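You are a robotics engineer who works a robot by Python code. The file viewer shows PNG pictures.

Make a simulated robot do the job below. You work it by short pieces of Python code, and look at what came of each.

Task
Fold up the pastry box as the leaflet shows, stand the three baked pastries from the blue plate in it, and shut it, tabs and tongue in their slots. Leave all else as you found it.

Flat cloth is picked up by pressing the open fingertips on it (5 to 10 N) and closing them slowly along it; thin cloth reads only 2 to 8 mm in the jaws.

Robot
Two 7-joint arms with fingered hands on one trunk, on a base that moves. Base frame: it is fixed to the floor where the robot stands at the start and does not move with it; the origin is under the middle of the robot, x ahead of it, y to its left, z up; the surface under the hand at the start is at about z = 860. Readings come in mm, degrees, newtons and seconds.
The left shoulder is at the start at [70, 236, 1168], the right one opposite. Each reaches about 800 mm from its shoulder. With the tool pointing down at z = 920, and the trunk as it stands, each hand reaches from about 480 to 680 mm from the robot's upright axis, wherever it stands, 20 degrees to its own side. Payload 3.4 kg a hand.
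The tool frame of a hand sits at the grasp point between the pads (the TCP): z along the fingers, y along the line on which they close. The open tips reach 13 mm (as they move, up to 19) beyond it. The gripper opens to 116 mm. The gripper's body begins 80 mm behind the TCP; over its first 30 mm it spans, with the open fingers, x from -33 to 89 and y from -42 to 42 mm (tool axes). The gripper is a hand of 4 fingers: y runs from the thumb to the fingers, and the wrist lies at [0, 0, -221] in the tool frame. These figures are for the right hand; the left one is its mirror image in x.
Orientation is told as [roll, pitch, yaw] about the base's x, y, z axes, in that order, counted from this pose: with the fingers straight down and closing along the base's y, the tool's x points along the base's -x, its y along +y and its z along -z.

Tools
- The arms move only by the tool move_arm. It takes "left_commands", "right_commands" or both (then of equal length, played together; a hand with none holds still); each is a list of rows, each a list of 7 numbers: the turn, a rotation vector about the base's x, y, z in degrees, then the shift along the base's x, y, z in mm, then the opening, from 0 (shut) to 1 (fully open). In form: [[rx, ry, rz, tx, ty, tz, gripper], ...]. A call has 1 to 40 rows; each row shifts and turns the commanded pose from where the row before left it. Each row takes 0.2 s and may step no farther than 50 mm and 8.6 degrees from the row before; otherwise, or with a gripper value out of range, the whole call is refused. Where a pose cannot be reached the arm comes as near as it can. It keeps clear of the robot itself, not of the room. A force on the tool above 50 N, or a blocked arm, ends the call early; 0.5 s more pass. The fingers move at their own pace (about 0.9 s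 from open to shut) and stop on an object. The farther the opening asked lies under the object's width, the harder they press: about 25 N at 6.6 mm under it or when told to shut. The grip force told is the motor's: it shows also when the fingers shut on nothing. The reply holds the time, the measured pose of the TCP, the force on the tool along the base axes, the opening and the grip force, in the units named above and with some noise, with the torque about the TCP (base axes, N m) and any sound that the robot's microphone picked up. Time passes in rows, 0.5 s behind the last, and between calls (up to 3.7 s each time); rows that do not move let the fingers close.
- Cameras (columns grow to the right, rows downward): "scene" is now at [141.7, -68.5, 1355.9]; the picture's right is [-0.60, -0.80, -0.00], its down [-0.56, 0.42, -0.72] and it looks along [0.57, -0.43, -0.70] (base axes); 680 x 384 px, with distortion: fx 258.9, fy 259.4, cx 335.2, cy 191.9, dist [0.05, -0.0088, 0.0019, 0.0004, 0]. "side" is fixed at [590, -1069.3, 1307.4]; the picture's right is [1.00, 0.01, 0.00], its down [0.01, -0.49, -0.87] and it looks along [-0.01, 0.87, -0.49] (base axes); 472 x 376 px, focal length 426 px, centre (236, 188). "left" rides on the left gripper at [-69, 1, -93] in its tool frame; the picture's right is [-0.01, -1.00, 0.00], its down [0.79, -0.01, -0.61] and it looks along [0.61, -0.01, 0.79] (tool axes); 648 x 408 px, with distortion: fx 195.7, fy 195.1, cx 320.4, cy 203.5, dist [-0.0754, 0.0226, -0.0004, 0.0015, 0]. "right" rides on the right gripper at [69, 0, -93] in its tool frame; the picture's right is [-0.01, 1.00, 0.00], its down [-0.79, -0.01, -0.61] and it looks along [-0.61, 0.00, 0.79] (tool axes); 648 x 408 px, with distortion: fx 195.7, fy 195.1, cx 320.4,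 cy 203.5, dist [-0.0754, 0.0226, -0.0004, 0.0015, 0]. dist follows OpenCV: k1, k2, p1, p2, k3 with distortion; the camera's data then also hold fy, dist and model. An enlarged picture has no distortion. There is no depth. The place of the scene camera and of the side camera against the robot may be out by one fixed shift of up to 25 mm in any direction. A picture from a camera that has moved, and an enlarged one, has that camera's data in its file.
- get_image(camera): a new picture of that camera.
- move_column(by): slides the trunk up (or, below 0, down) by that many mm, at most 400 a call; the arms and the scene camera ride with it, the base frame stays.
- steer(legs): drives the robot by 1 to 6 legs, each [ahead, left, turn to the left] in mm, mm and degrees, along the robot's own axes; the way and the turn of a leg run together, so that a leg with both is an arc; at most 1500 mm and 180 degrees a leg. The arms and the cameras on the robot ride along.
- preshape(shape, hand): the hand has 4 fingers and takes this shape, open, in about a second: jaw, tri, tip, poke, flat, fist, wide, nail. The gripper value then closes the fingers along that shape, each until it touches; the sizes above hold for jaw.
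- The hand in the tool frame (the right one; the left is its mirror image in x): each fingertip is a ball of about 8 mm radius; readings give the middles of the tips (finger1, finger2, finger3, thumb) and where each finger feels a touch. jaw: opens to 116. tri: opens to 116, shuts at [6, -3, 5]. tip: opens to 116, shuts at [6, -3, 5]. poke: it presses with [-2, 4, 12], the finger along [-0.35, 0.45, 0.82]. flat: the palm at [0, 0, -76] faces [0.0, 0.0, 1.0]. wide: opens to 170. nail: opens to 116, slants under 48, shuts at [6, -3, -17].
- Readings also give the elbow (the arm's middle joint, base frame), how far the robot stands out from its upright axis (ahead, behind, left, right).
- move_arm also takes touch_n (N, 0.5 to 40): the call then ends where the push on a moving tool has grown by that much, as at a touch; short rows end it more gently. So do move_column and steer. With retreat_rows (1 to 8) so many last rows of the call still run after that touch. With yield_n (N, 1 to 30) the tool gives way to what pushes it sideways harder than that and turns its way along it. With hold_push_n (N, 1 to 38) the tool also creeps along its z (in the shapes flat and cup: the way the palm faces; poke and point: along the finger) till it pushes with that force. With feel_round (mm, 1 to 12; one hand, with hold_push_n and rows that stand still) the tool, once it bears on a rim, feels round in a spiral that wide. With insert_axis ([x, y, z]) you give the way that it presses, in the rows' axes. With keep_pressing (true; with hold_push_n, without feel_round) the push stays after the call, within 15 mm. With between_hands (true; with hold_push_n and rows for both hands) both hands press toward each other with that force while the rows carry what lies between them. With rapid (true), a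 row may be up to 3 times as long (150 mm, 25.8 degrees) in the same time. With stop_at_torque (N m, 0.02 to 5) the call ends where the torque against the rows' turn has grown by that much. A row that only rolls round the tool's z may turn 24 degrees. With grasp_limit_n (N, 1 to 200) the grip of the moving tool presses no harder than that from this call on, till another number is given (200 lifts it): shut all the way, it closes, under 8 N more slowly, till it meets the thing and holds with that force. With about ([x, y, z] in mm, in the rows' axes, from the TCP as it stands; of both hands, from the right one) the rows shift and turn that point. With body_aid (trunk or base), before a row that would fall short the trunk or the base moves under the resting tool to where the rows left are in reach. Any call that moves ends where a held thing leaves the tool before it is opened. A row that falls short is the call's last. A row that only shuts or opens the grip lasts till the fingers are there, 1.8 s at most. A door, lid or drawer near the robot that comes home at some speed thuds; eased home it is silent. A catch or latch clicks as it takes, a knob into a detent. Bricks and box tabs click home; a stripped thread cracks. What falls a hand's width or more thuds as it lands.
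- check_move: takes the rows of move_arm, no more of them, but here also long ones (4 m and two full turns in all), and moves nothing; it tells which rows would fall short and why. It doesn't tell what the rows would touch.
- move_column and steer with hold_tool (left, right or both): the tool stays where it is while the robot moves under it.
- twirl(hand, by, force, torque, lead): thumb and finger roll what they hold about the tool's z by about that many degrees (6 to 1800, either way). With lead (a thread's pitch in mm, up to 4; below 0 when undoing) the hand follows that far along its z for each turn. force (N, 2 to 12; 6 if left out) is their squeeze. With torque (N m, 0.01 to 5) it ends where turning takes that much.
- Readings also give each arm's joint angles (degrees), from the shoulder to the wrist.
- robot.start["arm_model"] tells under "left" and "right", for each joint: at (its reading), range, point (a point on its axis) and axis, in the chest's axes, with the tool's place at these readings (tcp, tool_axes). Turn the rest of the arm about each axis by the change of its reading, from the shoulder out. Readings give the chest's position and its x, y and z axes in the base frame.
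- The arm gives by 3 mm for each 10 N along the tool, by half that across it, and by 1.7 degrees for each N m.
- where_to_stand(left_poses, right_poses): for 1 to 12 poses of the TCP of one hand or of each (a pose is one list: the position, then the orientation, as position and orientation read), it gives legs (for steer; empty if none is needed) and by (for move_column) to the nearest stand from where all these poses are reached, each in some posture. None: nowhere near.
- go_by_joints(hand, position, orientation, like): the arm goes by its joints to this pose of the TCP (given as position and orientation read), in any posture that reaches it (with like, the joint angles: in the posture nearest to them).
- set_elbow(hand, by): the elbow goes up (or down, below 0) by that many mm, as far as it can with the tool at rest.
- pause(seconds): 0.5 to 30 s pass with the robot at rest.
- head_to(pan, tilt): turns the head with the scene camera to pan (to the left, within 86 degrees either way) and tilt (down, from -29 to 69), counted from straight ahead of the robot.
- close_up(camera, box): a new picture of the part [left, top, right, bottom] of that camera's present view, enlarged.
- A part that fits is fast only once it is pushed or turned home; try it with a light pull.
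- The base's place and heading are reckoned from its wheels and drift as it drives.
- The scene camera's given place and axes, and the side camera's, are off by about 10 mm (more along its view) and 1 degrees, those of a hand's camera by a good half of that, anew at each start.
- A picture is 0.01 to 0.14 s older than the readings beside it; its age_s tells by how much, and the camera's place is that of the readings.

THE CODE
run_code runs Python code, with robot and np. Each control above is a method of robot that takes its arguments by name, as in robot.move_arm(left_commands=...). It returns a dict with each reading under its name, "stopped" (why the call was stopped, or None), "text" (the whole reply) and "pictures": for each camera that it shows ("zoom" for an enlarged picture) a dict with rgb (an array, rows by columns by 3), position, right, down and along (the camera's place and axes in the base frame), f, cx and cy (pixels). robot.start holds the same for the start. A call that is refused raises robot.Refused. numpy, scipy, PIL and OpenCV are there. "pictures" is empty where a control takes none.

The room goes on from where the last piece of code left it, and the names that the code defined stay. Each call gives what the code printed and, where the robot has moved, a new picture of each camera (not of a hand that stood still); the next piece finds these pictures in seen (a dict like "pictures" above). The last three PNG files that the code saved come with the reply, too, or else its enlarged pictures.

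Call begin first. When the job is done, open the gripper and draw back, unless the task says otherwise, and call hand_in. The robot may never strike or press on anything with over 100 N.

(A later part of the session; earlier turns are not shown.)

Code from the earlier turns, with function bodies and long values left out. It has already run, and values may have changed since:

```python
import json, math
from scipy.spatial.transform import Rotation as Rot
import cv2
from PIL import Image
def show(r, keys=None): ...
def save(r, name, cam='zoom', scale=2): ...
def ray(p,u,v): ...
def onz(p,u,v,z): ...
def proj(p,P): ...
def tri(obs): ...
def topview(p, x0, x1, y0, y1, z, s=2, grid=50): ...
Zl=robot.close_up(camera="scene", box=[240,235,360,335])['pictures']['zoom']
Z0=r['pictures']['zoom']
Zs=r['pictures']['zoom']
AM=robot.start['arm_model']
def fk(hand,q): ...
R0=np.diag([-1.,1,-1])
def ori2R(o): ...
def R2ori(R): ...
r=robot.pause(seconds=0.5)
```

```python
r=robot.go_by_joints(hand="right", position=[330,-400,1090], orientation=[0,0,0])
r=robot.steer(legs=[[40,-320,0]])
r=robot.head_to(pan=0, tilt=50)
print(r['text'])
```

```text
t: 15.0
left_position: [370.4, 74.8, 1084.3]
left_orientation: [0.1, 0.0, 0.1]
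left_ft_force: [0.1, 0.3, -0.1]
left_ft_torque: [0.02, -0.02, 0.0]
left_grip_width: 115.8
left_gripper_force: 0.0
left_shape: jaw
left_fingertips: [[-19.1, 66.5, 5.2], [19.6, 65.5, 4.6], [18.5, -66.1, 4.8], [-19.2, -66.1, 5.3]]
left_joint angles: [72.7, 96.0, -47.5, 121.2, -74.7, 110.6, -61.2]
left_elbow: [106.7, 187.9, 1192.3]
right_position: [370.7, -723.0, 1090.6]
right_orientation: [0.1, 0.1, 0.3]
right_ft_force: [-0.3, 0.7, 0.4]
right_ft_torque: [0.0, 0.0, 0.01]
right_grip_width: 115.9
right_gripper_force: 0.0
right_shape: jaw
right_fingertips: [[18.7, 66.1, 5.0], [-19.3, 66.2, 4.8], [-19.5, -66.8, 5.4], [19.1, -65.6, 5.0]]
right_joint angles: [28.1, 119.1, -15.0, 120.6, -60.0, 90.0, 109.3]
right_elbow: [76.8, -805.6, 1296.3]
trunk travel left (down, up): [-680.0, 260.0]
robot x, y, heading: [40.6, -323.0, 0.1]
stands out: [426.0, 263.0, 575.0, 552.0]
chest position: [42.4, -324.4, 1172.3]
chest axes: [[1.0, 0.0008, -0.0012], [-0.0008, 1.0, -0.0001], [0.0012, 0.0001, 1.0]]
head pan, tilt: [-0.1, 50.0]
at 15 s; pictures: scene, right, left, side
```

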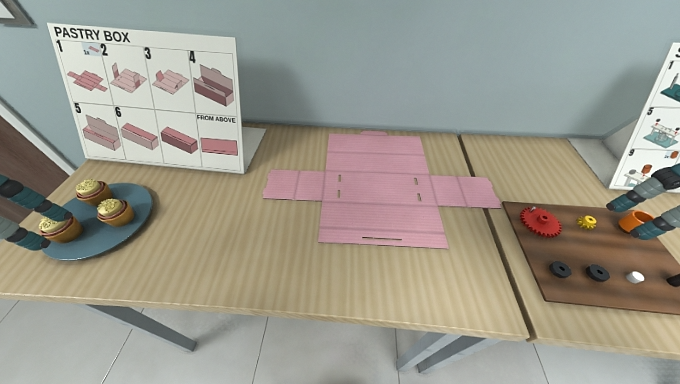

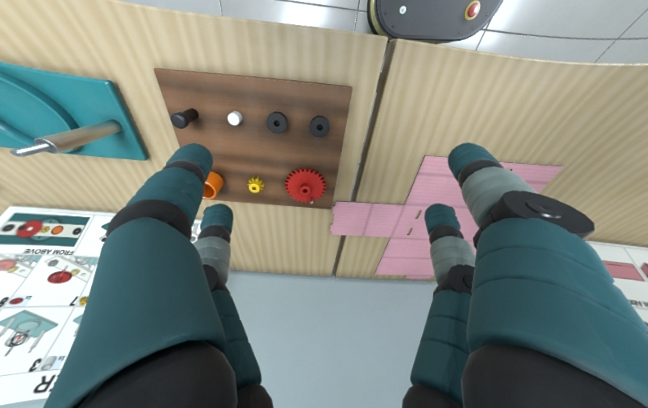

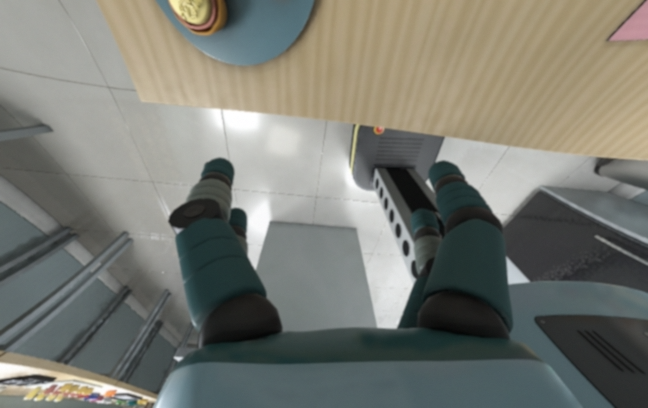

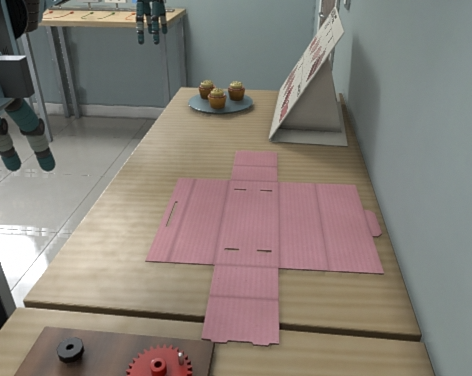

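```python
ST={'r':r}
GR={'left':1.0,'right':1.0}
def upd(r):
    if 'left_position' in r: ST['r']=r
    return r
def pose(h):
    r=ST['r']; return np.array(r[h+'_position'],float), ori2R(r[h+'_orientation'])
def brief(r,hs=('left','right')):
    if r.get('stopped'): print('STOP:',r['stopped'])
    for h in hs:
        print(h[0].upper(),'p',r[h+'_position'],'o',r[h+'_orientation'],'F',r[h+'_ft_force'],'T',r[h+'_ft_torque'],'w',r[h+'_grip_width'],'gf',r[h+'_gripper_force'],'q',np.round(r[h+'_joint angles']).astype(int).tolist())
    known=('stopped','text','t','pictures','trunk travel left (down, up)','robot x, y, heading','stands out','chest position','chest axes','head pan, tilt')
    for k,v in r.items():
        if k in known: continue
        if any(k==h+s for h in('left','right') for s in('_position','_orientation','_ft_force','_ft_torque','_grip_width','_gripper_force','_shape','_fingertips','_joint angles','_elbow')): continue
        print('  ',k,v)
def asR(o): 
    o=np.array(o,float); return o if o.shape==(3,3) else ori2R(o)
def mkrows(h,wps,step=25,dang=6,start=None,n=None):
    # wps: list of (pos or None, ori or None, grip or None[, nrows])
    p,R=start if start is not None else pose(h); g=GR[h]; rows=[]
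    for w in wps:
        p1=p if w[0] is None else np.array(w[0],float); R1=R if w[1] is None else asR(w[1]); g1=g if (len(w)<3 or w[2] is None) else w[2]
        rv=Rot.from_matrix(R1@R.T).as_rotvec(degrees=True)
        k=max(1,int(math.ceil(np.linalg.norm(p1-p)/step)),int(math.ceil(np.linalg.norm(rv)/dang)))
        if len(w)>3 and w[3]: k=w[3]
        for i in range(k): rows.append(list(rv/k)+list((p1-p)/k)+[float(g+(g1-g)*(i+1)/k)])
        p,R,g=p1,R1,g1
    return [[float(x) for x in r_] for r_ in rows]
def run(h,rows,quiet=False,**kw):
    for i in range(0,len(rows),40):
        r=upd(robot.move_arm(**{h+'_commands':rows[i:i+40]},**kw)); GR[h]=rows[i:i+40][-1][6]
        if r.get('stopped'): break
    if not quiet: brief(r,(h,))
    return r
def go(h,p=None,o=None,g=None,step=30,dang=7,quiet=False,**kw):
    return run(h,mkrows(h,[(p,o,g)],step,dang),quiet,**kw)
def rel(h,d,n=None,rv=(0,0,0),g=None,step=20,quiet=False,**kw):
    d=np.array(d,float); rv=np.array(rv,float)
    if n is None: n=max(1,int(math.ceil(np.linalg.norm(d)/step)),int(math.ceil(np.linalg.norm(rv)/6)))
    g0=GR[h]; g1=g0 if g is None else g
    return run(h,[[float(x) for x in list(rv/n)+list(d/n)+[g0+(g1-g0)*(i+1)/n]] for i in range(n)],quiet,**kw)
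def chk(h,wps,**kw):
    rows=mkrows(h,wps,45,8,**kw)
    t=robot.check_move(**{h+'_commands':rows[:40]})['text']; print(t.split('\n')[0]); return t
def tips(h,r=None):
    r=r or ST['r']; p=np.array(r[h+'_position']); R=ori2R(r[h+'_orientation'])
    return (R@np.array(r[h+'_fingertips']).T).T+p
def zoom_at(cam,P,half=60,name=None,scale=1.5,marks=None):
    p=robot.get_image(camera=cam)['pictures'][cam]; H,W=p['rgb'].shape[:2]
    u,v=proj(p,P)[0]; hw=half; hh=half*H/W
    u=min(max(u,hw),W-hw); v=min(max(v,hh),H-hh)
    z=robot.close_up(camera=cam,box=[int(round(u-hw)),int(round(v-hh)),int(round(u+hw)),int(round(v+hh))])['pictures']['zoom']
    if name: draw(z,name,scale,marks)
    return z
def draw(z,name,scale=1.5,marks=None):
    im=cv2.resize(np.ascontiguousarray(z['rgb']),None,fx=scale,fy=scale,interpolation=cv2.INTER_CUBIC)
    if marks is not None:
        for (a,b) in proj(z,marks): cv2.drawMarker(im,(int(round((a+.5)*scale-.5)),int(round((b+.5)*scale-.5))),(255,0,0),cv2.MARKER_CROSS,9,1)
    Image.fromarray(im).save(name)
chk('right',[([500,-520,1000],[0,0,-90])])
chk('right',[([500,-520,1000],[0,0,90])])
chk('right',[([500,-520,1000],[0,0,0])])
```

```text
right hand would fall short: row 8, 9, 10, 11, 12 (row 8: joint 2, 7 at its end (1 is at the shoulder); short by 12.0 mm and 4.0 degrees; another posture of the arm reaches the last pose; with body_aid the robot looks for a place from which the rows are in reach)
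every row is in reach
every row is in reach
at 15 s; pictures: scene, side
```

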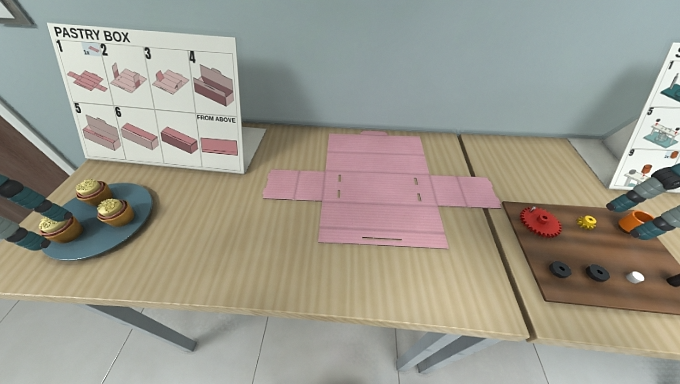

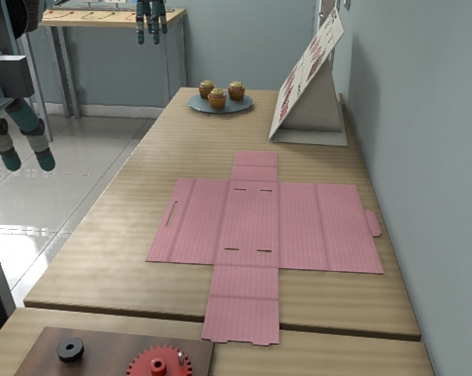

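```python
r=go('right',[520,-560,1050],[0,0,90])
r=upd(robot.preshape(shape='nail',hand='right')); GR['right']=1.0
print(r['text'])
CAL=[]
for g in (0.6,0.4,0.25,0.1,0.0):
    r=run('right',[[0,0,0,0,0,0,g]]*4,quiet=True)
    print(g,r['right_grip_width'],r['right_fingertips'])
    if g==0.4: z=zoom_at('side',pose('right')[0]+[0,0,50],90,'a.png',2,tips('right'))
    if g==0.0: z=zoom_at('side',pose('right')[0]+[0,0,50],90,'b.png',2,tips('right')); z=zoom_at('scene',pose('right')[0]+[0,0,50],120,'c.png',1.5,tips('right'))
```

```text
R p [521.2, -561.9, 1050.0] o [0.1, 0.0, 90.2] F [-0.8, 0.5, 0.6] T [0.0, 0.02, 0.01] w 115.9 gf 0.1 q [-41, 138, 43, 99, -57, 78, 38]
   right joints allow a turn about the tool's z of [140.0, -210.0]
t: 19.2
left_position: [369.6, 75.6, 1085.5]
left_orientation: [0.1, 0.0, 0.1]
left_ft_force: [-0.1, 0.6, -0.4]
left_ft_torque: [0.01, -0.03, -0.01]
left_grip_width: 115.8
left_gripper_force: 0.0
left_shape: jaw
left_fingertips: [[-19.1, 66.5, 5.2], [19.6, 65.5, 4.6], [18.5, -66.1, 4.8], [-19.2, -66.1, 5.3]]
left_joint angles: [72.8, 96.3, -47.5, 121.4, -74.5, 110.5, -61.2]
left_elbow: [108.2, 186.2, 1191.8]
right_position: [521.6, -561.5, 1050.3]
right_orientation: [0.2, 0.0, 90.2]
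right_ft_force: [0.4, 0.9, -0.4]
right_ft_torque: [-0.02, -0.03, 0.02]
right_grip_width: 115.9
right_gripper_force: 0.1
right_shape: nail
right_fingertips: [[18.7, 66.1, 5.0], [-19.3, 66.2, 4.8], [-19.5, -66.8, 5.4], [19.1, -65.6, 5.0]]
right_joint angles: [-41.1, 138.2, 43.2, 98.6, -56.7, 77.6, 38.2]
right_elbow: [269.0, -727.8, 1322.9]
trunk travel left (down, up): [-680.0, 260.0]
robot x, y, heading: [40.6, -323.0, 0.1]
stands out: [556.0, 263.0, 576.0, 481.0]
chest position: [43.8, -323.8, 1173.9]
chest axes: [[1.0, 0.0008, -0.0021], [-0.0008, 1.0, -0.0006], [0.0021, 0.0006, 1.0]]
head pan, tilt: [0.0, 50.0]
0.6 69.8 [[19.2, 42.7, 2.6], [-19.1, 43.4, 2.7], [-19.2, -42.8, 3.3], [19.1, -43.2, 3.0]]
0.4 46.2 [[18.7, 28.1, -14.5], [-18.9, 28.3, -13.6], [-19.0, -27.9, -13.9], [18.7, -28.1, -14.1]]
0.25 29.2 [[19.6, 23.1, -17.6], [-18.9, 22.7, -18.0], [-19.1, -23.4, -17.6], [18.7, -22.5, -17.7]]
0.1 11.3 [[18.4, 14.8, -17.6], [-18.5, 13.3, -16.3], [-18.4, -12.5, -17.5], [18.7, -13.9, -17.6]]
0.0 0.0 [[19.3, 5.0, -19.6], [-18.4, 5.0, -17.9], [-19.6, -5.0, -18.7], [18.4, -4.9, -19.2]]
at 28 s; pictures: scene, right, side, a.png, b.png, c.png
```

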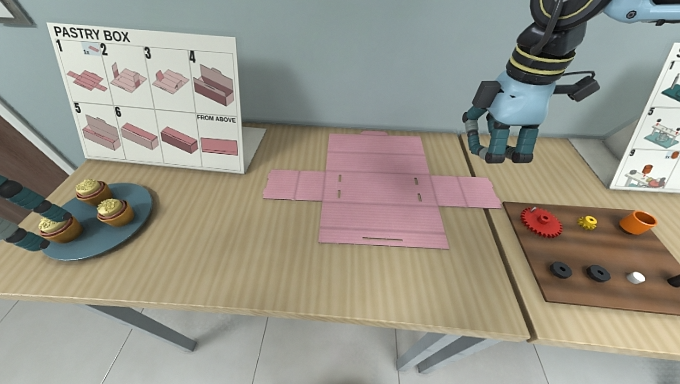

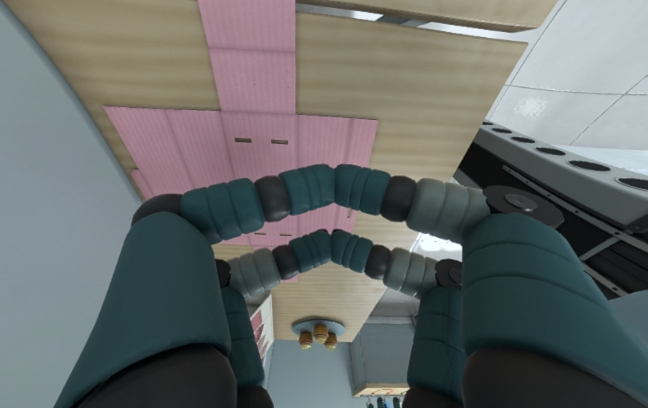

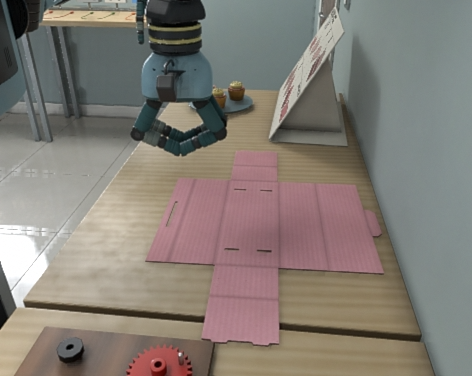

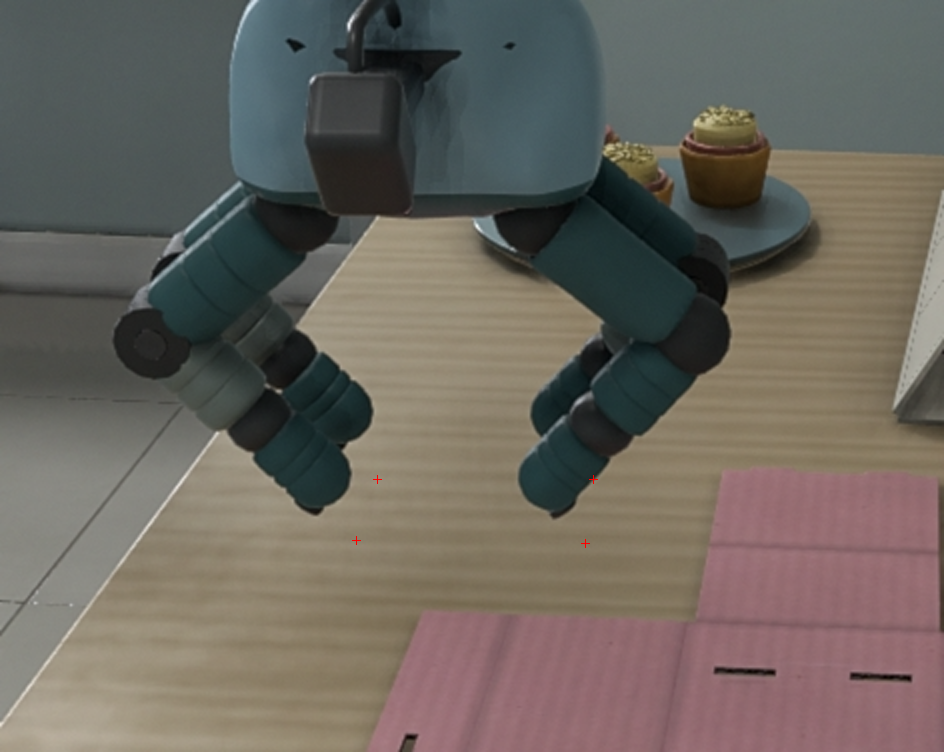

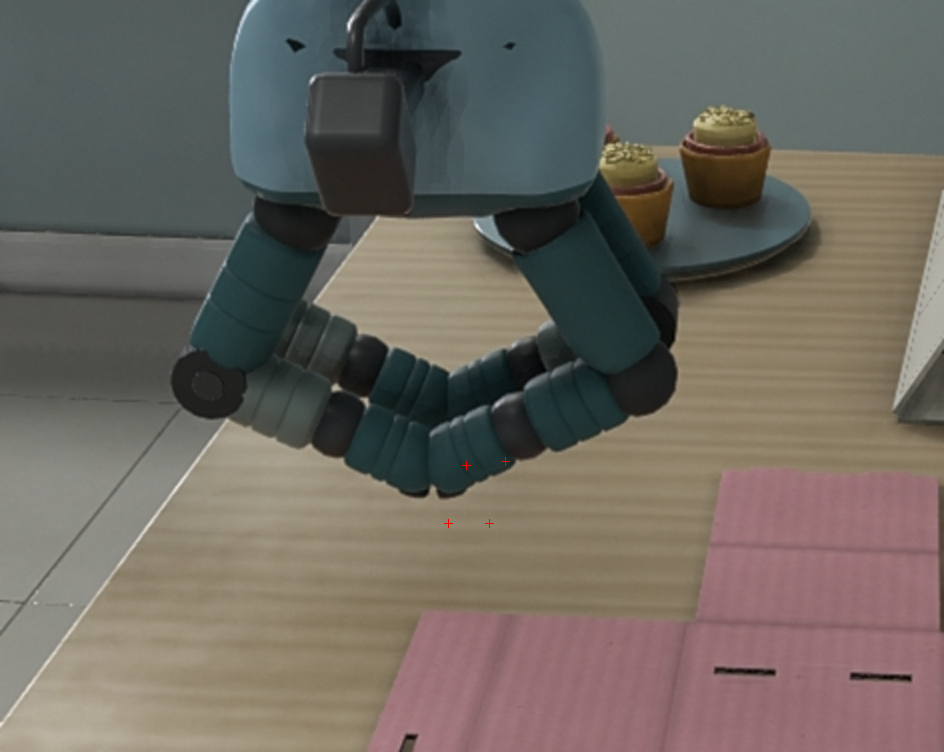

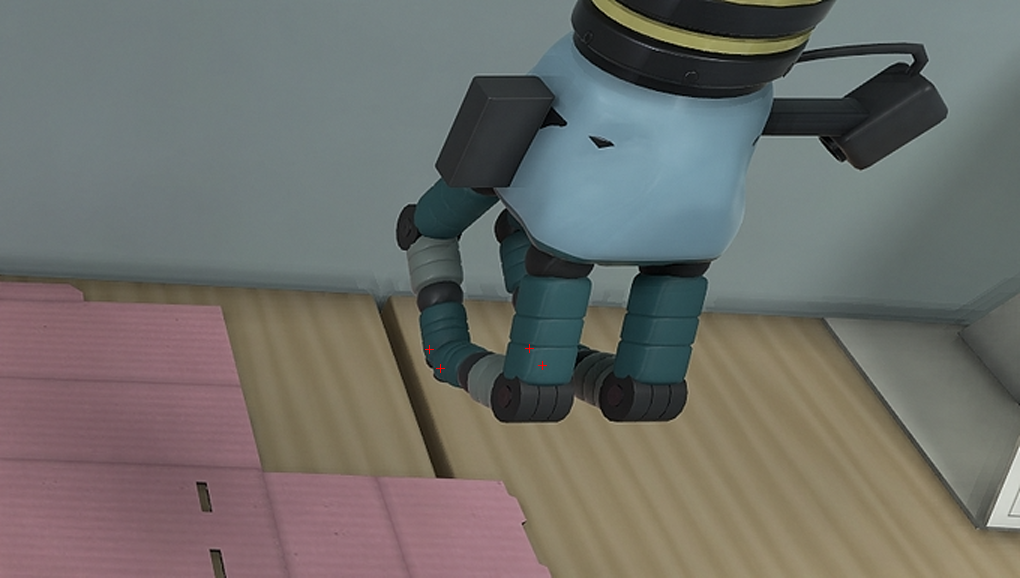

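```python
r=run('right',[[0,0,0,0,0,0,1]]*3,quiet=True)
r=upd(robot.preshape(shape='jaw',hand='right')); GR['right']=1.0
VIEWS=[]
def grab(cam):
    r=upd(robot.pause(seconds=0.5)); p=robot.get_image(camera=cam)['pictures'][cam]
    d=dict(cam=cam,pic=p,r=r); VIEWS.append(d); return d
for P,o in [([520,-560,1050],[0,0,90]),([560,-500,980],[0,0,60]),([520,-450,1000],[0,0,20]),([500,-400,960],[0,0,0]),([480,-450,1020],[0,10,0])]:
    r=go('right',P,o,quiet=True); d=grab('right'); print(d['r']['right_position'],d['r']['right_orientation'],r['stopped'])
r=go('right',[390,-480,900],[0,0,0],0.5)
r=rel('right',[0,0,-40],n=20,touch_n=2)
print(tips('right'))
r=upd(robot.pause(seconds=0.6)); brief(r,['right'])
ims=[v['pic']['rgb'] for v in VIEWS[1:5]]
Image.fromarray(np.vstack([np.hstack(ims[:2]),np.hstack(ims[2:])])).save('a.png')
```

```text
[520.0, -559.8, 1049.2] [-0.2, 0.1, 90.1] None
[560.6, -499.7, 979.9] [-0.1, 0.0, 59.7] None
[519.1, -449.7, 999.8] [-0.2, -0.1, 20.0] None
[513.0, -439.2, 992.5] [0.4, -0.2, 15.4] None
[479.0, -449.6, 1019.1] [-0.2, 10.1, 0.0] None
R p [391.0, -481.7, 899.9] o [-0.1, -0.2, 0.1] F [1.0, -0.1, -0.4] T [0.01, 0.0, -0.03] w 55.1 gf 0.0 q [-57, 136, 46, 131, -84, 61, 167]
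   right joints allow a turn about the tool's z of [0.0, -340.0]
STOP: stopped in row 15 (right hand): the force on the tool changed by as much as was asked; the commanded pose now lies on the row's line, as far along as the tool got
R p [391.5, -480.9, 873.2] o [-0.1, -0.1, 0.0] F [0.6, -0.2, 2.2] T [0.01, 0.02, -0.02] w 57.9 gf 0.1 q [-61, 138, 45, 130, -88, 58, 168]
   right_touch [[19.7, 41.1, 13.1], None, None, None]
   right joints allow a turn about the tool's z of [0.0, -340.0]
   stopped in row 15 (right hand) the force on the tool changed by as much as was asked; the commanded pose now lies on the row's line, as far along as the tool got
[[ 372.6088666  -444.40878223  868.10332414]
 [ 410.40689191 -443.50686374  869.2677234 ]
 [ 410.80910904 -517.60919434  867.99775444]
 [ 372.10637576 -517.50640197  869.53003082]]
R p [391.5, -480.4, 873.3] o [-0.1, -0.1, 0.0] F [0.0, -1.4, 0.8] T [0.04, 0.02, 0.0] w 57.8 gf 0.0 q [-61, 138, 45, 130, -88, 58, 169]
   left_mean force [-0.04, -0.09, 0.04]
   right_mean force [0.17, -0.12, 0.87]
   right_touch [[19.2, 40.2, 13.2], None, None, None]
at 45 s; pictures: scene, right, side, a.png
```

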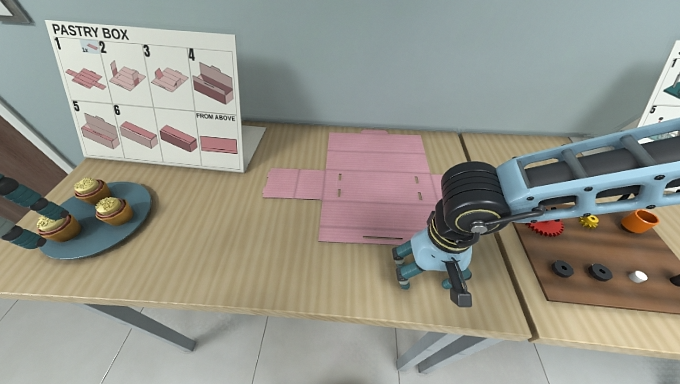

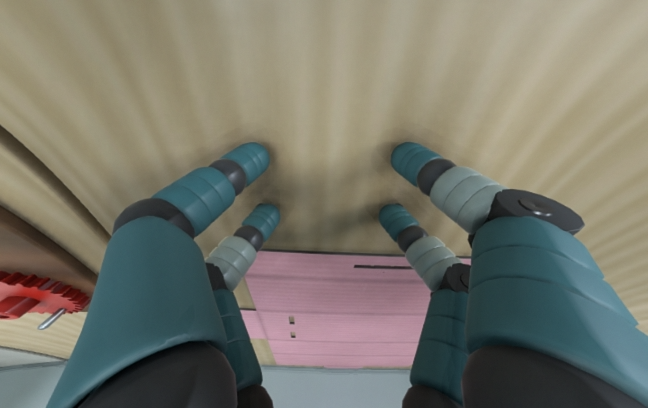

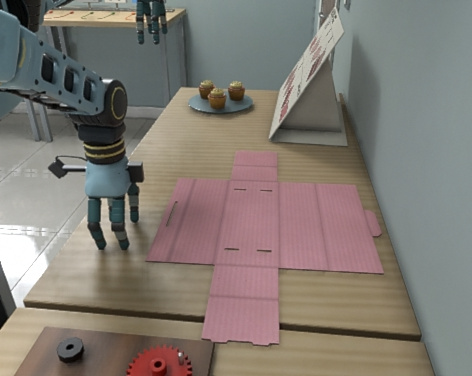

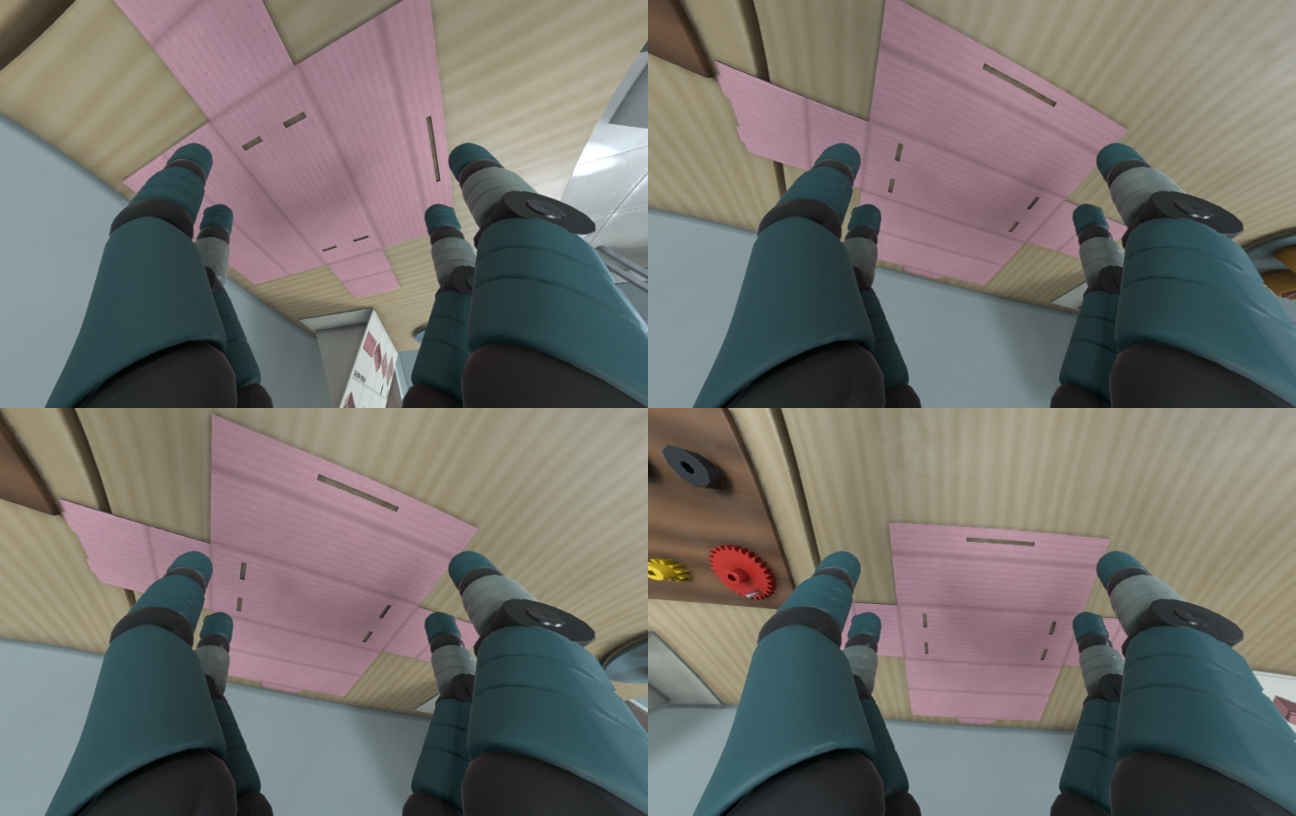

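```python
r=go('right',[420,-500,980],[0,0,30],1.0,quiet=True)
for P,o in [([600,-470,1000],[0,0,90]),([600,-560,960],[0,0,90]),([620,-470,1000],[0,0,135]),([620,-430,1000],[0,0,180]),([600,-500,950],[0,0,180]),([560,-430,1040],[0,0,-135])]:
    r=go('right',P,o,quiet=True); d=grab('right'); print(d['r']['right_position'],d['r']['right_orientation'],r['stopped'],d['r']['right_joint angles'])
r=go('right',[450,-600,1080],[0,0,180],quiet=True)
r=go('right',[380,-700,1080],[0,0,180],quiet=True)
for P,o in [([560,-300,1040],[0,0,0]),([610,-350,990],[0,0,0]),([600,-330,1000],[0,0,45]),([590,-340,1000],[0,0,90]),([580,-280,960],[0,0,90]),([530,-360,1020],[0,0,135])]:
    r=go('left',P,o,quiet=True); d=grab('left'); print(d['r']['left_position'],d['r']['left_orientation'],r['stopped'],d['r']['left_joint angles'])
r=go('left',[480,-150,1060],[0,0,45],quiet=True)
r=go('left',[400,30,1070],[0,0,0])
ims=[cv2.resize(v['pic']['rgb'],None,fx=.6,fy=.6,interpolation=cv2.INTER_AREA) for v in VIEWS[5:17]]
Image.fromarray(np.vstack([np.hstack(ims[i:i+3]) for i in range(0,12,3)])).save('a.png')
```

```text
[557.9, -477.7, 996.0] [0.0, -0.3, 76.8] None [-65.6, 146.7, 65.5, 88.2, -69.1, 80.4, 62.0]
[600.2, -560.0, 960.3] [-0.1, 0.0, 90.0] None [-67.4, 144.1, 56.6, 77.2, -67.4, 75.7, 33.3]
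[602.4, -545.5, 967.3] [-0.1, 0.1, 97.5] None [-67.3, 146.2, 57.5, 76.2, -66.8, 76.6, 26.8]
[602.3, -541.9, 968.5] [-0.6, -0.3, 100.9] None [-67.1, 145.9, 57.8, 77.0, -66.9, 76.2, 23.9]
[600.8, -537.5, 966.7] [-0.7, 0.0, 111.1] None [-67.2, 145.9, 58.1, 78.0, -67.4, 75.9, 14.9]
[587.1, -511.2, 986.5] [-0.5, 0.1, 141.0] None [-66.2, 146.7, 61.9, 80.9, -67.9, 78.9, -10.3]
[558.7, -300.6, 1040.2] [0.1, 0.1, 0.2] None [96.6, 12.2, -82.0, 71.2, -86.9, 101.0, -30.2]
[610.7, -349.8, 991.3] [-0.2, 0.0, -0.3] None [93.3, -6.5, -85.6, 39.9, -90.9, 94.8, -43.8]
[599.4, -330.2, 998.3] [0.4, 0.2, 45.0] None [93.7, 0.6, -85.1, 50.9, -90.1, 96.2, 5.5]
[590.4, -338.8, 999.3] [-0.4, -0.7, 90.3] None [93.9, 0.5, -85.4, 53.8, -90.3, 96.2, 53.7]
[581.1, -278.7, 959.7] [0.1, 0.3, 89.7] None [89.5, 15.0, -86.6, 70.4, -91.4, 92.7, 55.1]
[528.3, -361.0, 1019.6] [0.1, 0.2, 135.2] None [95.2, 4.9, -83.2, 71.8, -87.4, 98.2, 112.5]
L p [399.0, 29.8, 1068.6] o [-0.1, -0.1, 0.0] F [-0.4, -0.7, -0.7] T [-0.02, -0.04, -0.02] w 115.8 gf 0.1 q [92, 86, -68, 122, -77, 110, -52]
   left joints allow a turn about the tool's z of [120.0, -220.0]
at 82 s; pictures: scene, right, left, side, a.png
```

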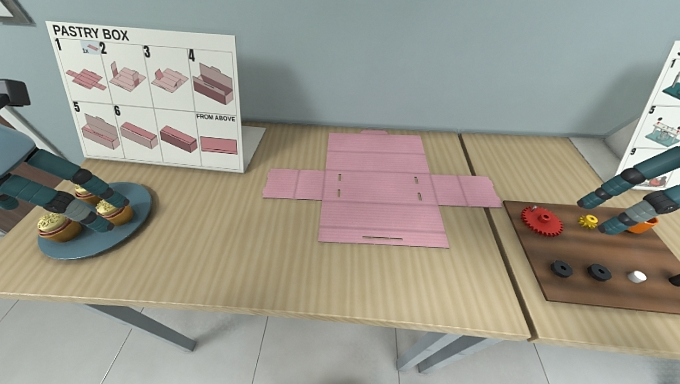

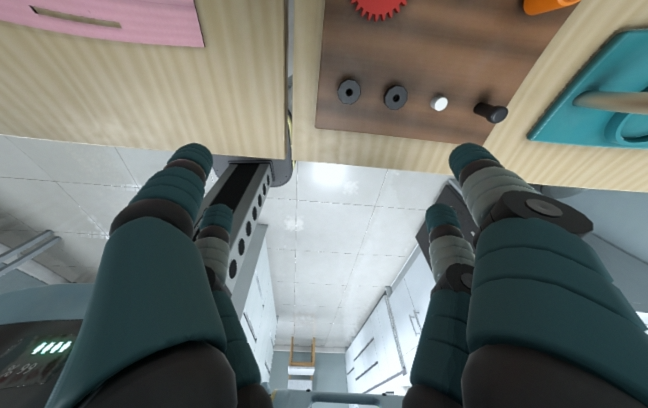

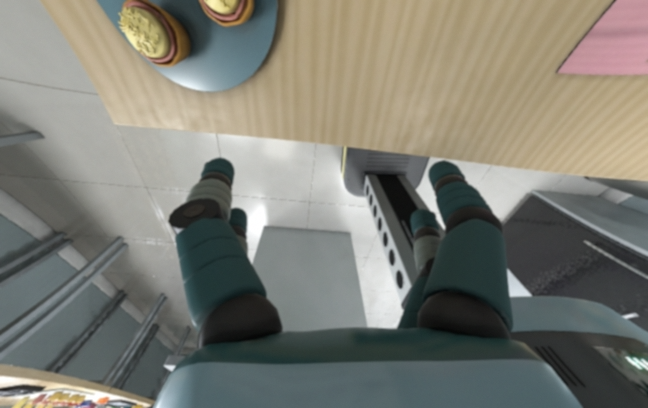

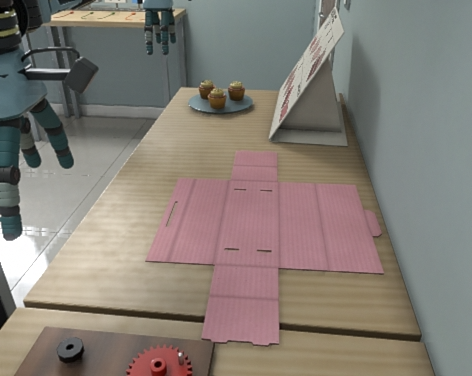

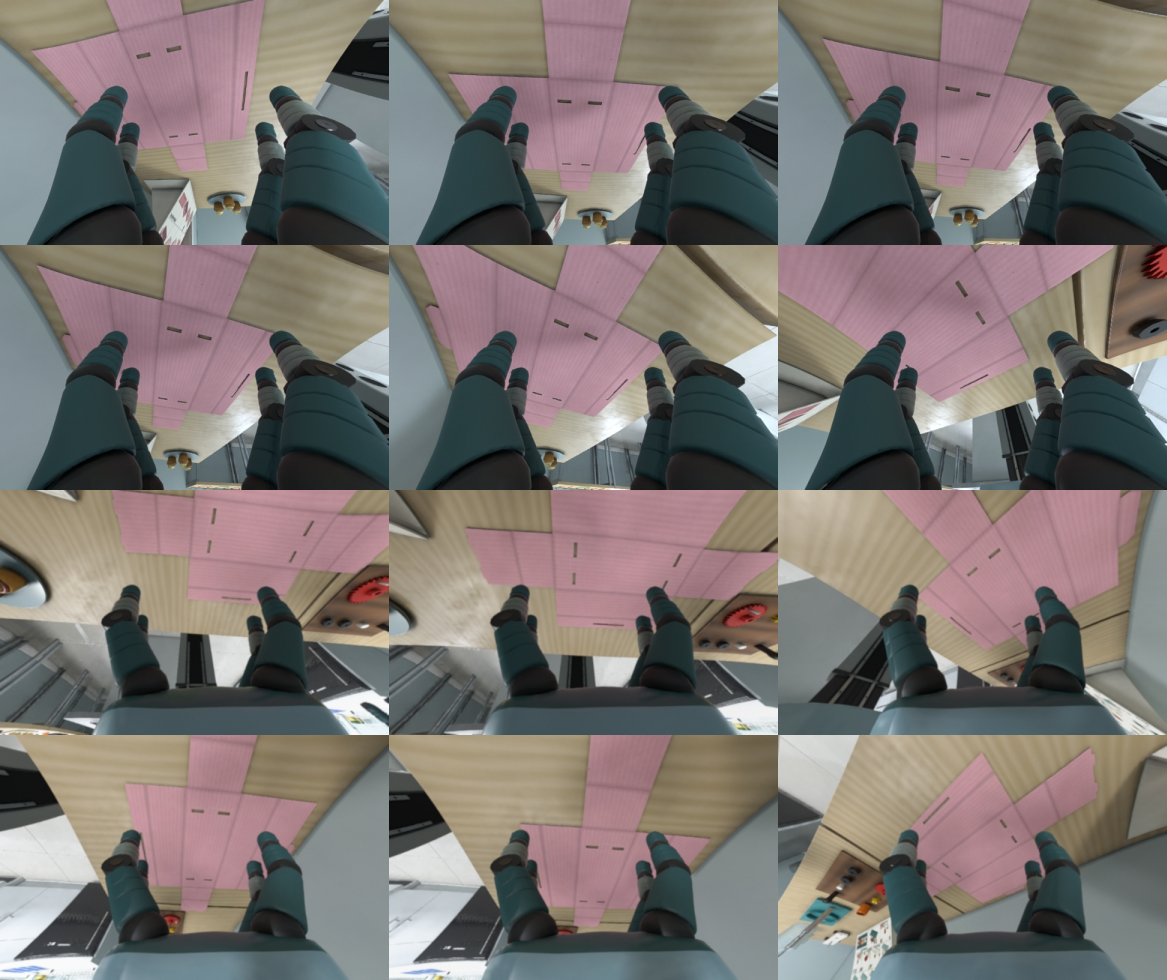

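```python
r=upd(robot.go_by_joints(hand='right',position=[400,-680,1070],orientation=[0,0,180],like=[92,86,-68,122,-77,110,-52])); brief(r,['right'])
for pan,tilt in[(0,50),(-15,40),(10,60)]:
    r=upd(robot.head_to(pan=pan,tilt=tilt)); r=upd(robot.pause(seconds=0.5))
    p=robot.get_image(camera='scene')['pictures']['scene']; uv=proj(p,[615,-420,863])[0]
    z=robot.close_up(camera='scene',box=[int(uv[0]-150),int(uv[1]-85),int(uv[0]+150),int(uv[1]+85)])['pictures']['zoom']
    VIEWS.append(dict(cam='scene',pic=z,r=r,main=p))
r=upd(robot.head_to(pan=0,tilt=50))
p=robot.get_image(camera='side')['pictures']['side']
z=robot.close_up(camera='side',box=[130,135,400,350])['pictures']['zoom']
VIEWS.append(dict(cam='side',pic=z,r=r,main=p))
for v in VIEWS[-4:]: print({k:v['pic'][k] for k in v['pic'] if k!='rgb'},{k:v['main'][k] for k in ('position','along','right')})
```

```text
R p [399.1, -680.1, 1068.9] o [-0.3, -0.1, 179.9] F [-0.3, 0.5, 0.9] T [0.01, 0.0, 0.0] w 115.9 gf 0.0 q [-68, 94, 92, 120, -76, 110, -53]
{'position': array([ 195.4, -324.3, 1337.6]), 'right': array([ 0., -1.,  0.]), 'down': array([-0.7676,  0.    , -0.6409]), 'along': array([ 0.6409,  0.    , -0.7676]), 'f': 591.1, 'cx': 255.3, 'cy': 210.4, 'age_s': 0.05} {'position': array([ 195.4, -324.3, 1337.6]), 'along': array([ 0.6409,  0.    , -0.7676]), 'right': array([ 0., -1.,  0.])}
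{'position': array([ 204.5, -354.1, 1356.7]), 'right': array([-2.578e-01, -9.662e-01,  4.000e-04]), 'down': array([-0.6228,  0.1658, -0.7646]), 'along': array([ 0.7387, -0.1973, -0.6445]), 'f': 593.9, 'cx': 380.1, 'cy': 91.3, 'age_s': 0.031} {'position': array([ 204.5, -354.1, 1356.7]), 'along': array([ 0.7387, -0.1973, -0.6445]), 'right': array([-2.578e-01, -9.662e-01,  4.000e-04])}
{'position': array([ 178.2, -309.2, 1321.3]), 'right': array([ 1.733e-01, -9.849e-01, -3.000e-04]), 'down': array([-0.8529, -0.1499, -0.5001]), 'along': array([ 0.4925,  0.0869, -0.866 ]), 'f': 594.4, 'cx': 165.0, 'cy': 316.3, 'age_s': 0.031} {'position': array([ 178.2, -309.2, 1321.3]), 'along': array([ 0.4925,  0.0869, -0.866 ]), 'right': array([ 1.733e-01, -9.849e-01, -3.000e-04])}
{'position': array([  590. , -1069.3,  1307.4]), 'right': array([0.9999, 0.0139, 0.    ]), 'down': array([ 0.0068, -0.4917, -0.8707]), 'along': array([-0.0121,  0.8707, -0.4917]), 'f': 744.9, 'cx': 185.3, 'cy': 92.7, 'age_s': 0.025} {'position': array([  590. , -1069.3,  1307.4]), 'along': array([-0.0121,  0.8707, -0.4917]), 'right': array([0.9999, 0.0139, 0.    ])}
at 91 s; pictures: scene, right, side, 117_zoom.png, 121_zoom.png, 124_zoom.png
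```

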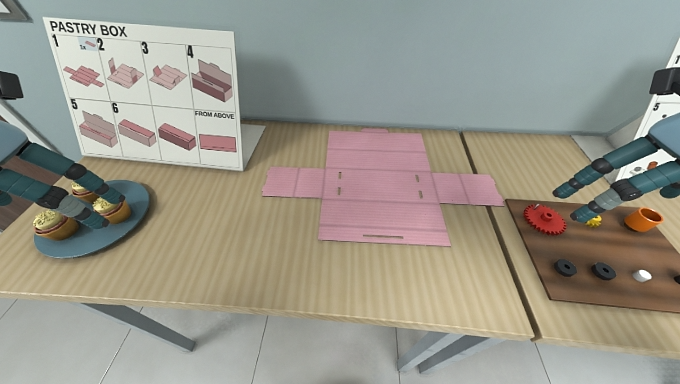

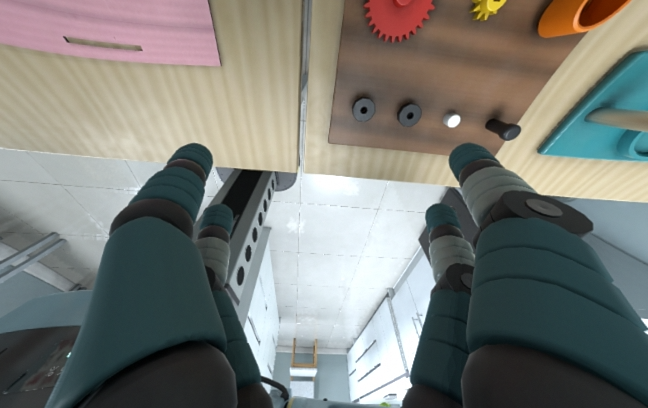

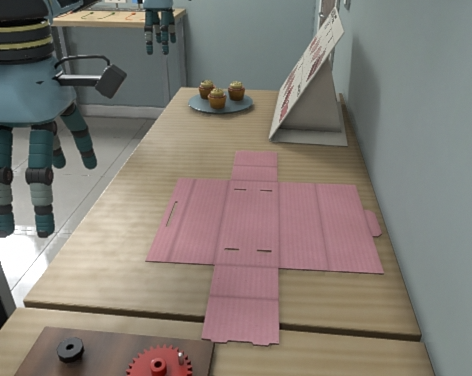

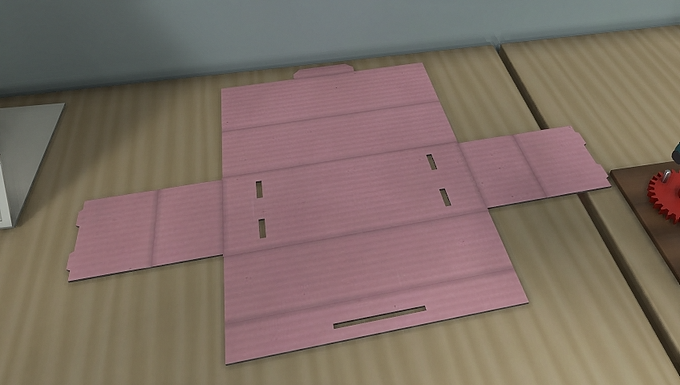

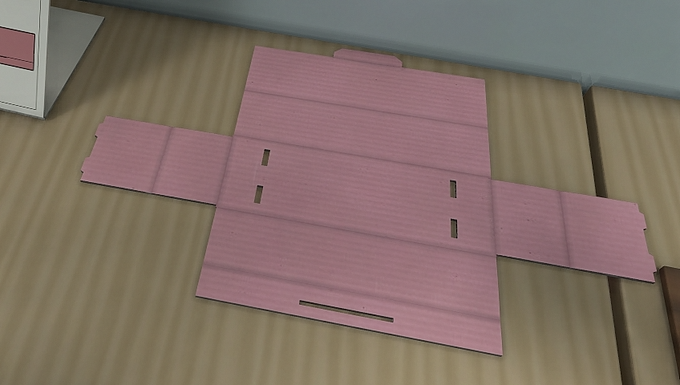

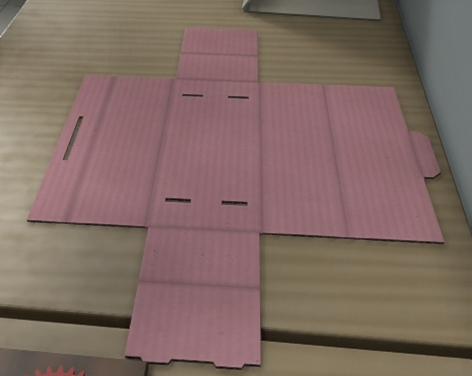

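```python
def fkw(h,q,r=None):
    r=r or ST['r']; C=np.array(r['chest axes']).T; c=np.array(r['chest position'])
    p,R,pts,axs=fk(h,q); return C@p+c, C@R, (C@pts.T).T+c
for q in ([92,86,-68,122,-77,110,-52],[-68, 94, 92, 120, -76, 110, -53]):
    p,R,pts=fkw('right',q); print(p.round(),R2ori(R).round(),pts[3].round())
from scipy.optimize import least_squares
from scipy import ndimage as ndi
def pink(rgb):
    a=rgb.astype(float); s=a.sum(2)+60
    return ((a[...,0]-a[...,1])*0.6+(a[...,2]-a[...,1])*0.8)/s*500
def corr(p,d):
    # d: shift along (right,down,along), rotvec about the same axes (deg)
    A=np.stack([p['right'],p['down'],p['along']],1).astype(float)
    q=dict(p); q['position']=np.array(p['position'])+A@d[:3]
    B=A@Rot.from_rotvec(d[3:6],degrees=True).as_matrix()
    q['right'],q['down'],q['along']=B[:,0],B[:,1],B[:,2]; return q
DN=['a','c','e','f','g','su','sv','sl','sw','lv','ll','lw','tl','th']
D0=dict(a=137,c=50,e=283,f=163,g=214,su=99,sv=26,sl=12,sw=3,lv=148,ll=42,lw=2.5,tl=41,th=232)
def segs(D):
    a,c,e,f,g=D['a'],D['c'],D['e'],D['f'],D['g']; S=[]
    # (x forward, y left); normal points from pink to outside
    def s(p,q,n,k): 
        for t in np.linspace(0,1,k): S.append((*(np.array(p)*(1-t)+np.array(q)*t),*n))
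    s((-f,-a+8),(-f,a-8),(-1,0),16); s((g,-a+8),(g,-50),(1,0),5); s((g,a-8),(g,50),(1,0),5)
    s((D['th'],-24),(D['th'],24),(1,0),3)
    for m in(1,-1):
        s((-f+8,m*a),(-c-10,m*a),(0,m),8); s((c+10,m*a),(g-8,m*a),(0,m),10)
        s((c,m*(a+10)),(c,m*(e-8)),(1,0),9); s((-c,m*(a+10)),(-c,m*(e-8)),(-1,0),9)
        s((-8,m*e),(8,m*e),(0,m),3)
    return np.array(S)
def toW(P,B,z):
    c,s=np.cos(np.radians(B[2])),np.sin(np.radians(B[2]))
    return np.stack([B[0]+c*P[:,0]-s*P[:,1],B[1]+s*P[:,0]+c*P[:,1],np.full(len(P),z)],1)
for v in VIEWS:
    v['pk']=ndi.gaussian_filter(pink(v['pic']['rgb']),0.7)
    a=v['pic']['rgb'].astype(int)
    v['bad']=ndi.binary_dilation((a[...,1]-a[...,0]>6)|(ndi.uniform_filter(a.max(2),5)<55),iterations=3)
def measure(v,cam,D,B,z,rng):
    S=segs(D); P=toW(S[:,:2],B,z); Pn=toW(S[:,:2]+S[:,2:],B,z); Pt=toW(S[:,:2]+S[:,[3,2]]*[1,-1],B,z)
    ok=((P-cam['position'])@cam['along'])/np.linalg.norm(P-cam['position'],axis=1)>0.45
    u=proj(cam,P); t=proj(cam,Pt)-u; t/=np.linalg.norm(t,axis=1)[:,None]; n=np.stack([t[:,1],-t[:,0]],1)
    n*=np.sign(((proj(cam,Pn)-u)*n).sum(1))[:,None]
    H,W=v['pk'].shape; out=[]; ts=np.arange(-rng,rng+.01,.25)
    for i in np.where(ok)[0]:
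        L=u[i]+ts[:,None]*n[i]
        if L.min()<2 or L[:,0].max()>W-3 or L[:,1].max()>H-3: continue
        pr=ndi.map_coordinates(v['pk'],[L[:,1],L[:,0]],order=1)
        th=22
        k=np.where((pr[:-1]>th)&(pr[1:]<=th))[0]
        if not len(k): continue
        k=k[np.argmin(abs(ts[k]))]; tt=ts[k]+.25*(pr[k]-th)/(pr[k]-pr[k+1]); q=u[i]+tt*n[i]
        qq=q+3*n[i]
        if v['bad'][int(np.clip(qq[1],0,H-1)),int(np.clip(qq[0],0,W-1))] and v['cam'] in('left','right'): continue
        out.append((i,*q,*n[i]))
    return np.array(out).reshape(-1,5)
CAMS=['right','left','scene','side']
x=np.r_[np.zeros(24),613,-420,-3.2,[D0[k] for k in('a','c','e','f','g','th')]]; x[2]=10; x[8]=-8
def unpack(x):
    D=dict(D0); D.update(zip(('a','c','e','f','g','th'),x[27:33])); return {c:x[6*i:6*i+6] for i,c in enumerate(CAMS)},x[24:27],D
ZT=863
for it,rng in enumerate([30,25,15,8,5,3]):
    cs,B,D=unpack(x); M=[measure(v,corr(v['pic'],cs[v['cam']]),D,B,ZT,rng*(1.5 if v['cam'] in('scene','side') else 1)) for v in VIEWS]
    def res(x,split=False):
        cs,B,D=unpack(x); P=toW(segs(D)[:,:2],B,ZT); R_=[]
        for v,m in zip(VIEWS,M):
            u=proj(corr(v['pic'],cs[v['cam']]),P[m[:,0].astype(int)]) if len(m) else np.zeros((0,2)); R_.append(((u-m[:,1:3])*m[:,3:5]).sum(1))
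        if split: return R_
        return np.concatenate(R_+[x[:24]*np.tile([.05,.05,.03,.5,.5,.5],4)])
    s=least_squares(res,x,loss='soft_l1',f_scale=max(0.5,rng/6)); x=s.x
    print(it,[f"{len(r_)}:{np.median(abs(r_)):.1f}" for r_ in res(x,True) if len(r_)])
cs,B,D=unpack(x); print({k:v.round(2) for k,v in cs.items()},B,D)
```

```text
[ 395. -677. 1063.] [   0.    0. -180.] [ 155. -830. 1174.]
[ 397. -684. 1068.] [  0.  -0. 180.] [ 154. -830. 1181.]
0 ['81:0.6', '73:0.4', '76:0.3', '77:0.4', '69:0.4', '68:0.3', '74:0.4', '76:0.4', '75:0.6', '70:0.7', '47:0.4', '52:0.6', '62:0.6', '59:0.3', '75:0.6', '67:0.6', '69:0.6', '101:0.2', '96:0.5', '92:0.3', '85:0.3']
1 ['84:0.6', '73:0.3', '74:0.2', '72:0.2', '71:0.4', '69:0.2', '75:0.4', '76:0.3', '77:0.4', '71:0.6', '45:0.2', '55:0.8', '69:0.4', '65:0.2', '78:0.5', '73:0.6', '72:0.4', '107:0.2', '103:0.3', '102:0.4', '96:0.2']
2 ['84:0.6', '76:0.3', '73:0.2', '71:0.2', '71:0.4', '71:0.3', '76:0.4', '76:0.3', '77:0.4', '73:0.5', '44:0.2', '55:0.8', '68:0.3', '65:0.2', '77:0.5', '74:0.6', '70:0.3', '107:0.2', '106:0.3', '107:0.4', '104:0.2']
3 ['84:0.6', '76:0.3', '74:0.2', '71:0.2', '69:0.4', '73:0.3', '76:0.4', '76:0.3', '77:0.4', '74:0.5', '45:0.2', '59:0.8', '68:0.4', '66:0.2', '76:0.4', '72:0.6', '69:0.3', '107:0.2', '107:0.3', '107:0.4', '106:0.2']
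4 ['84:0.6', '78:0.3', '75:0.2', '71:0.2', '69:0.4', '74:0.3', '76:0.4', '76:0.3', '77:0.4', '73:0.5', '45:0.2', '62:0.8', '68:0.3', '66:0.2', '76:0.4', '72:0.6', '69:0.3', '107:0.1', '107:0.2', '107:0.4', '107:0.2']
5 ['84:0.6', '78:0.3', '75:0.2', '71:0.2', '69:0.4', '75:0.3', '76:0.4', '76:0.3', '77:0.4', '73:0.5', '46:0.2', '64:0.9', '68:0.3', '67:0.2', '76:0.4', '72:0.6', '69:0.3', '107:0.1', '107:0.2', '107:0.3', '107:0.2']
{'right': array([-5.46, -0.28, 12.42, -1.37,  0.15, -0.52]), 'left': array([-8.93, -0.83, -8.53, -0.36,  0.73, -0.15]), 'scene': array([-9.7 ,  1.04, -1.6 ,  0.15,  0.65,  0.49]), 'side': array([ 8.33,  8.84,  4.23, -0.73, -0.  , -0.1 ])} [ 615.99440271 -428.11967402   -3.66224515] {'a': np.float64(133.95222998962475), 'c': np.float64(47.89359921267311), 'e': np.float64(276.9237756060403), 'f': np.float64(158.5208164996852), 'g': np.float64(207.41542459019777), 'su': 99, 'sv': 26, 'sl': 12, 'sw': 3, 'lv': 148, 'll': 42, 'lw': 2.5, 'tl': 41, 'th': np.float64(226.57019916303625)}
at 91 s; pictures: none, as the robot has not moved
```

```python
CS=cs; BOX=np.array(B)
def cpic(cam): return corr(robot.get_image(camera=cam)['pictures'][cam],CS[cam])
def czoom(cam,P,half=60,name=None,scale=1.5,marks=None,lines=None):
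    p=cpic(cam); H,W=p['rgb'].shape[:2]
    u,v=proj(p,P)[0]; hw=half; hh=half*H/W
    u=min(max(u,hw),W-hw); v=min(max(v,hh),H-hh)
    z=corr(robot.close_up(camera=cam,box=[int(round(u-hw)),int(round(v-hh)),int(round(u+hw)),int(round(v+hh))])['pictures']['zoom'],CS[cam])
    if name: draw(z,name,scale,marks,lines)
    return z
def draw(z,name,scale=1.5,marks=None,lines=None):
    im=cv2.resize(np.ascontiguousarray(z['rgb']),None,fx=scale,fy=scale,interpolation=cv2.INTER_CUBIC)
    f=lambda a:int(round((a+.5)*scale-.5))
    if marks is not None:
        for (a,b) in proj(z,marks): cv2.drawMarker(im,(f(a),f(b)),(255,0,0),cv2.MARKER_CROSS,9,1)
    for L in (lines or []):
        u=proj(z,L)
        for i in range(len(u)-1): cv2.line(im,(f(u[i,0]),f(u[i,1])),(f(u[i+1,0]),f(u[i+1,1])),(0,255,0),1,cv2.LINE_AA)
    if name: Image.fromarray(im).save(name)
    return im
def W(x,y,z,Bx=None):
    Bx=BOX if Bx is None else Bx
    return toW(np.array([[x,y]],float),Bx,860.0+z)[0]
def rect(p,x0,x1,y0,y1,z=863,s=3,Bx=None):
    Bx=BOX if Bx is None else Bx
    xs=np.arange(x1,x0,-1/s); ys=np.arange(y1,y0,-1/s); X,Y=np.meshgrid(xs,ys,indexing='ij')
    uv=proj(p,toW(np.stack([X.ravel(),Y.ravel()],1),Bx,z)).reshape(X.shape+(2,)).astype(np.float32)
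    return cv2.remap(np.ascontiguousarray(p['rgb']),uv[...,0],uv[...,1],cv2.INTER_CUBIC),xs,ys
z=czoom('scene',W(20,0,3),130)
im,xs,ys=rect(z,-180,240,-300,300,s=2); Image.fromarray(im).save('a.png')
from scipy.signal import find_peaks
g=im.astype(float).sum(2)
pr=ndi.gaussian_filter1d(g[:,(abs(ys)>55)&(abs(ys)<85)].mean(1),2); print('x creases',xs[find_peaks(-pr,prominence=8)[0]])
pr=ndi.gaussian_filter1d(g[(abs(xs)<10)].mean(0),2); print('y creases',ys[find_peaks(-pr,prominence=8)[0]])
lab,n=ndi.label(pink(im)<22)
for i,sl in enumerate(ndi.find_objects(lab)):
    a=(lab==i+1).sum()
    if 100<a<5000: print('slot x',xs[sl[0].stop-1],xs[sl[0].start],'y',ys[sl[1].stop-1],ys[sl[1].start])
z=czoom('side',W(0,-277,3),40,'b.png',2)
z=czoom('side',W(200,-20,3),40,'c.png',2)
```

```text
x creases [ 233.5  194.5  187.   179.   171.5  163.5  156.   148.   140.5  126.5
  112.5  105.    97.5   89.5   82.    74.    66.5   52.    37.5   29.5
   21.5   14.     6.5   -1.5   -9.   -17.   -24.5  -32.5  -40.   -52.5
  -66.   -74.   -81.5  -89.5  -97.  -123.5 -134.  -141.5 -149.5 -160.5]
y creases [ 295.5  280.   250.5  203.5  135.5   75.5 -135.  -203.  -281. ]
slot x 14.0 40.0 y 93.0 100.5
slot x 14.0 37.5 y -100.5 -93.0
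slot x -38.5 -12.5 y -101.0 -93.0
slot x -39.0 -13.0 y 92.5 100.5
slot x -148.5 -142.0 y -42.0 42.0
at 91 s; pictures: a.png, b.png, c.png
```

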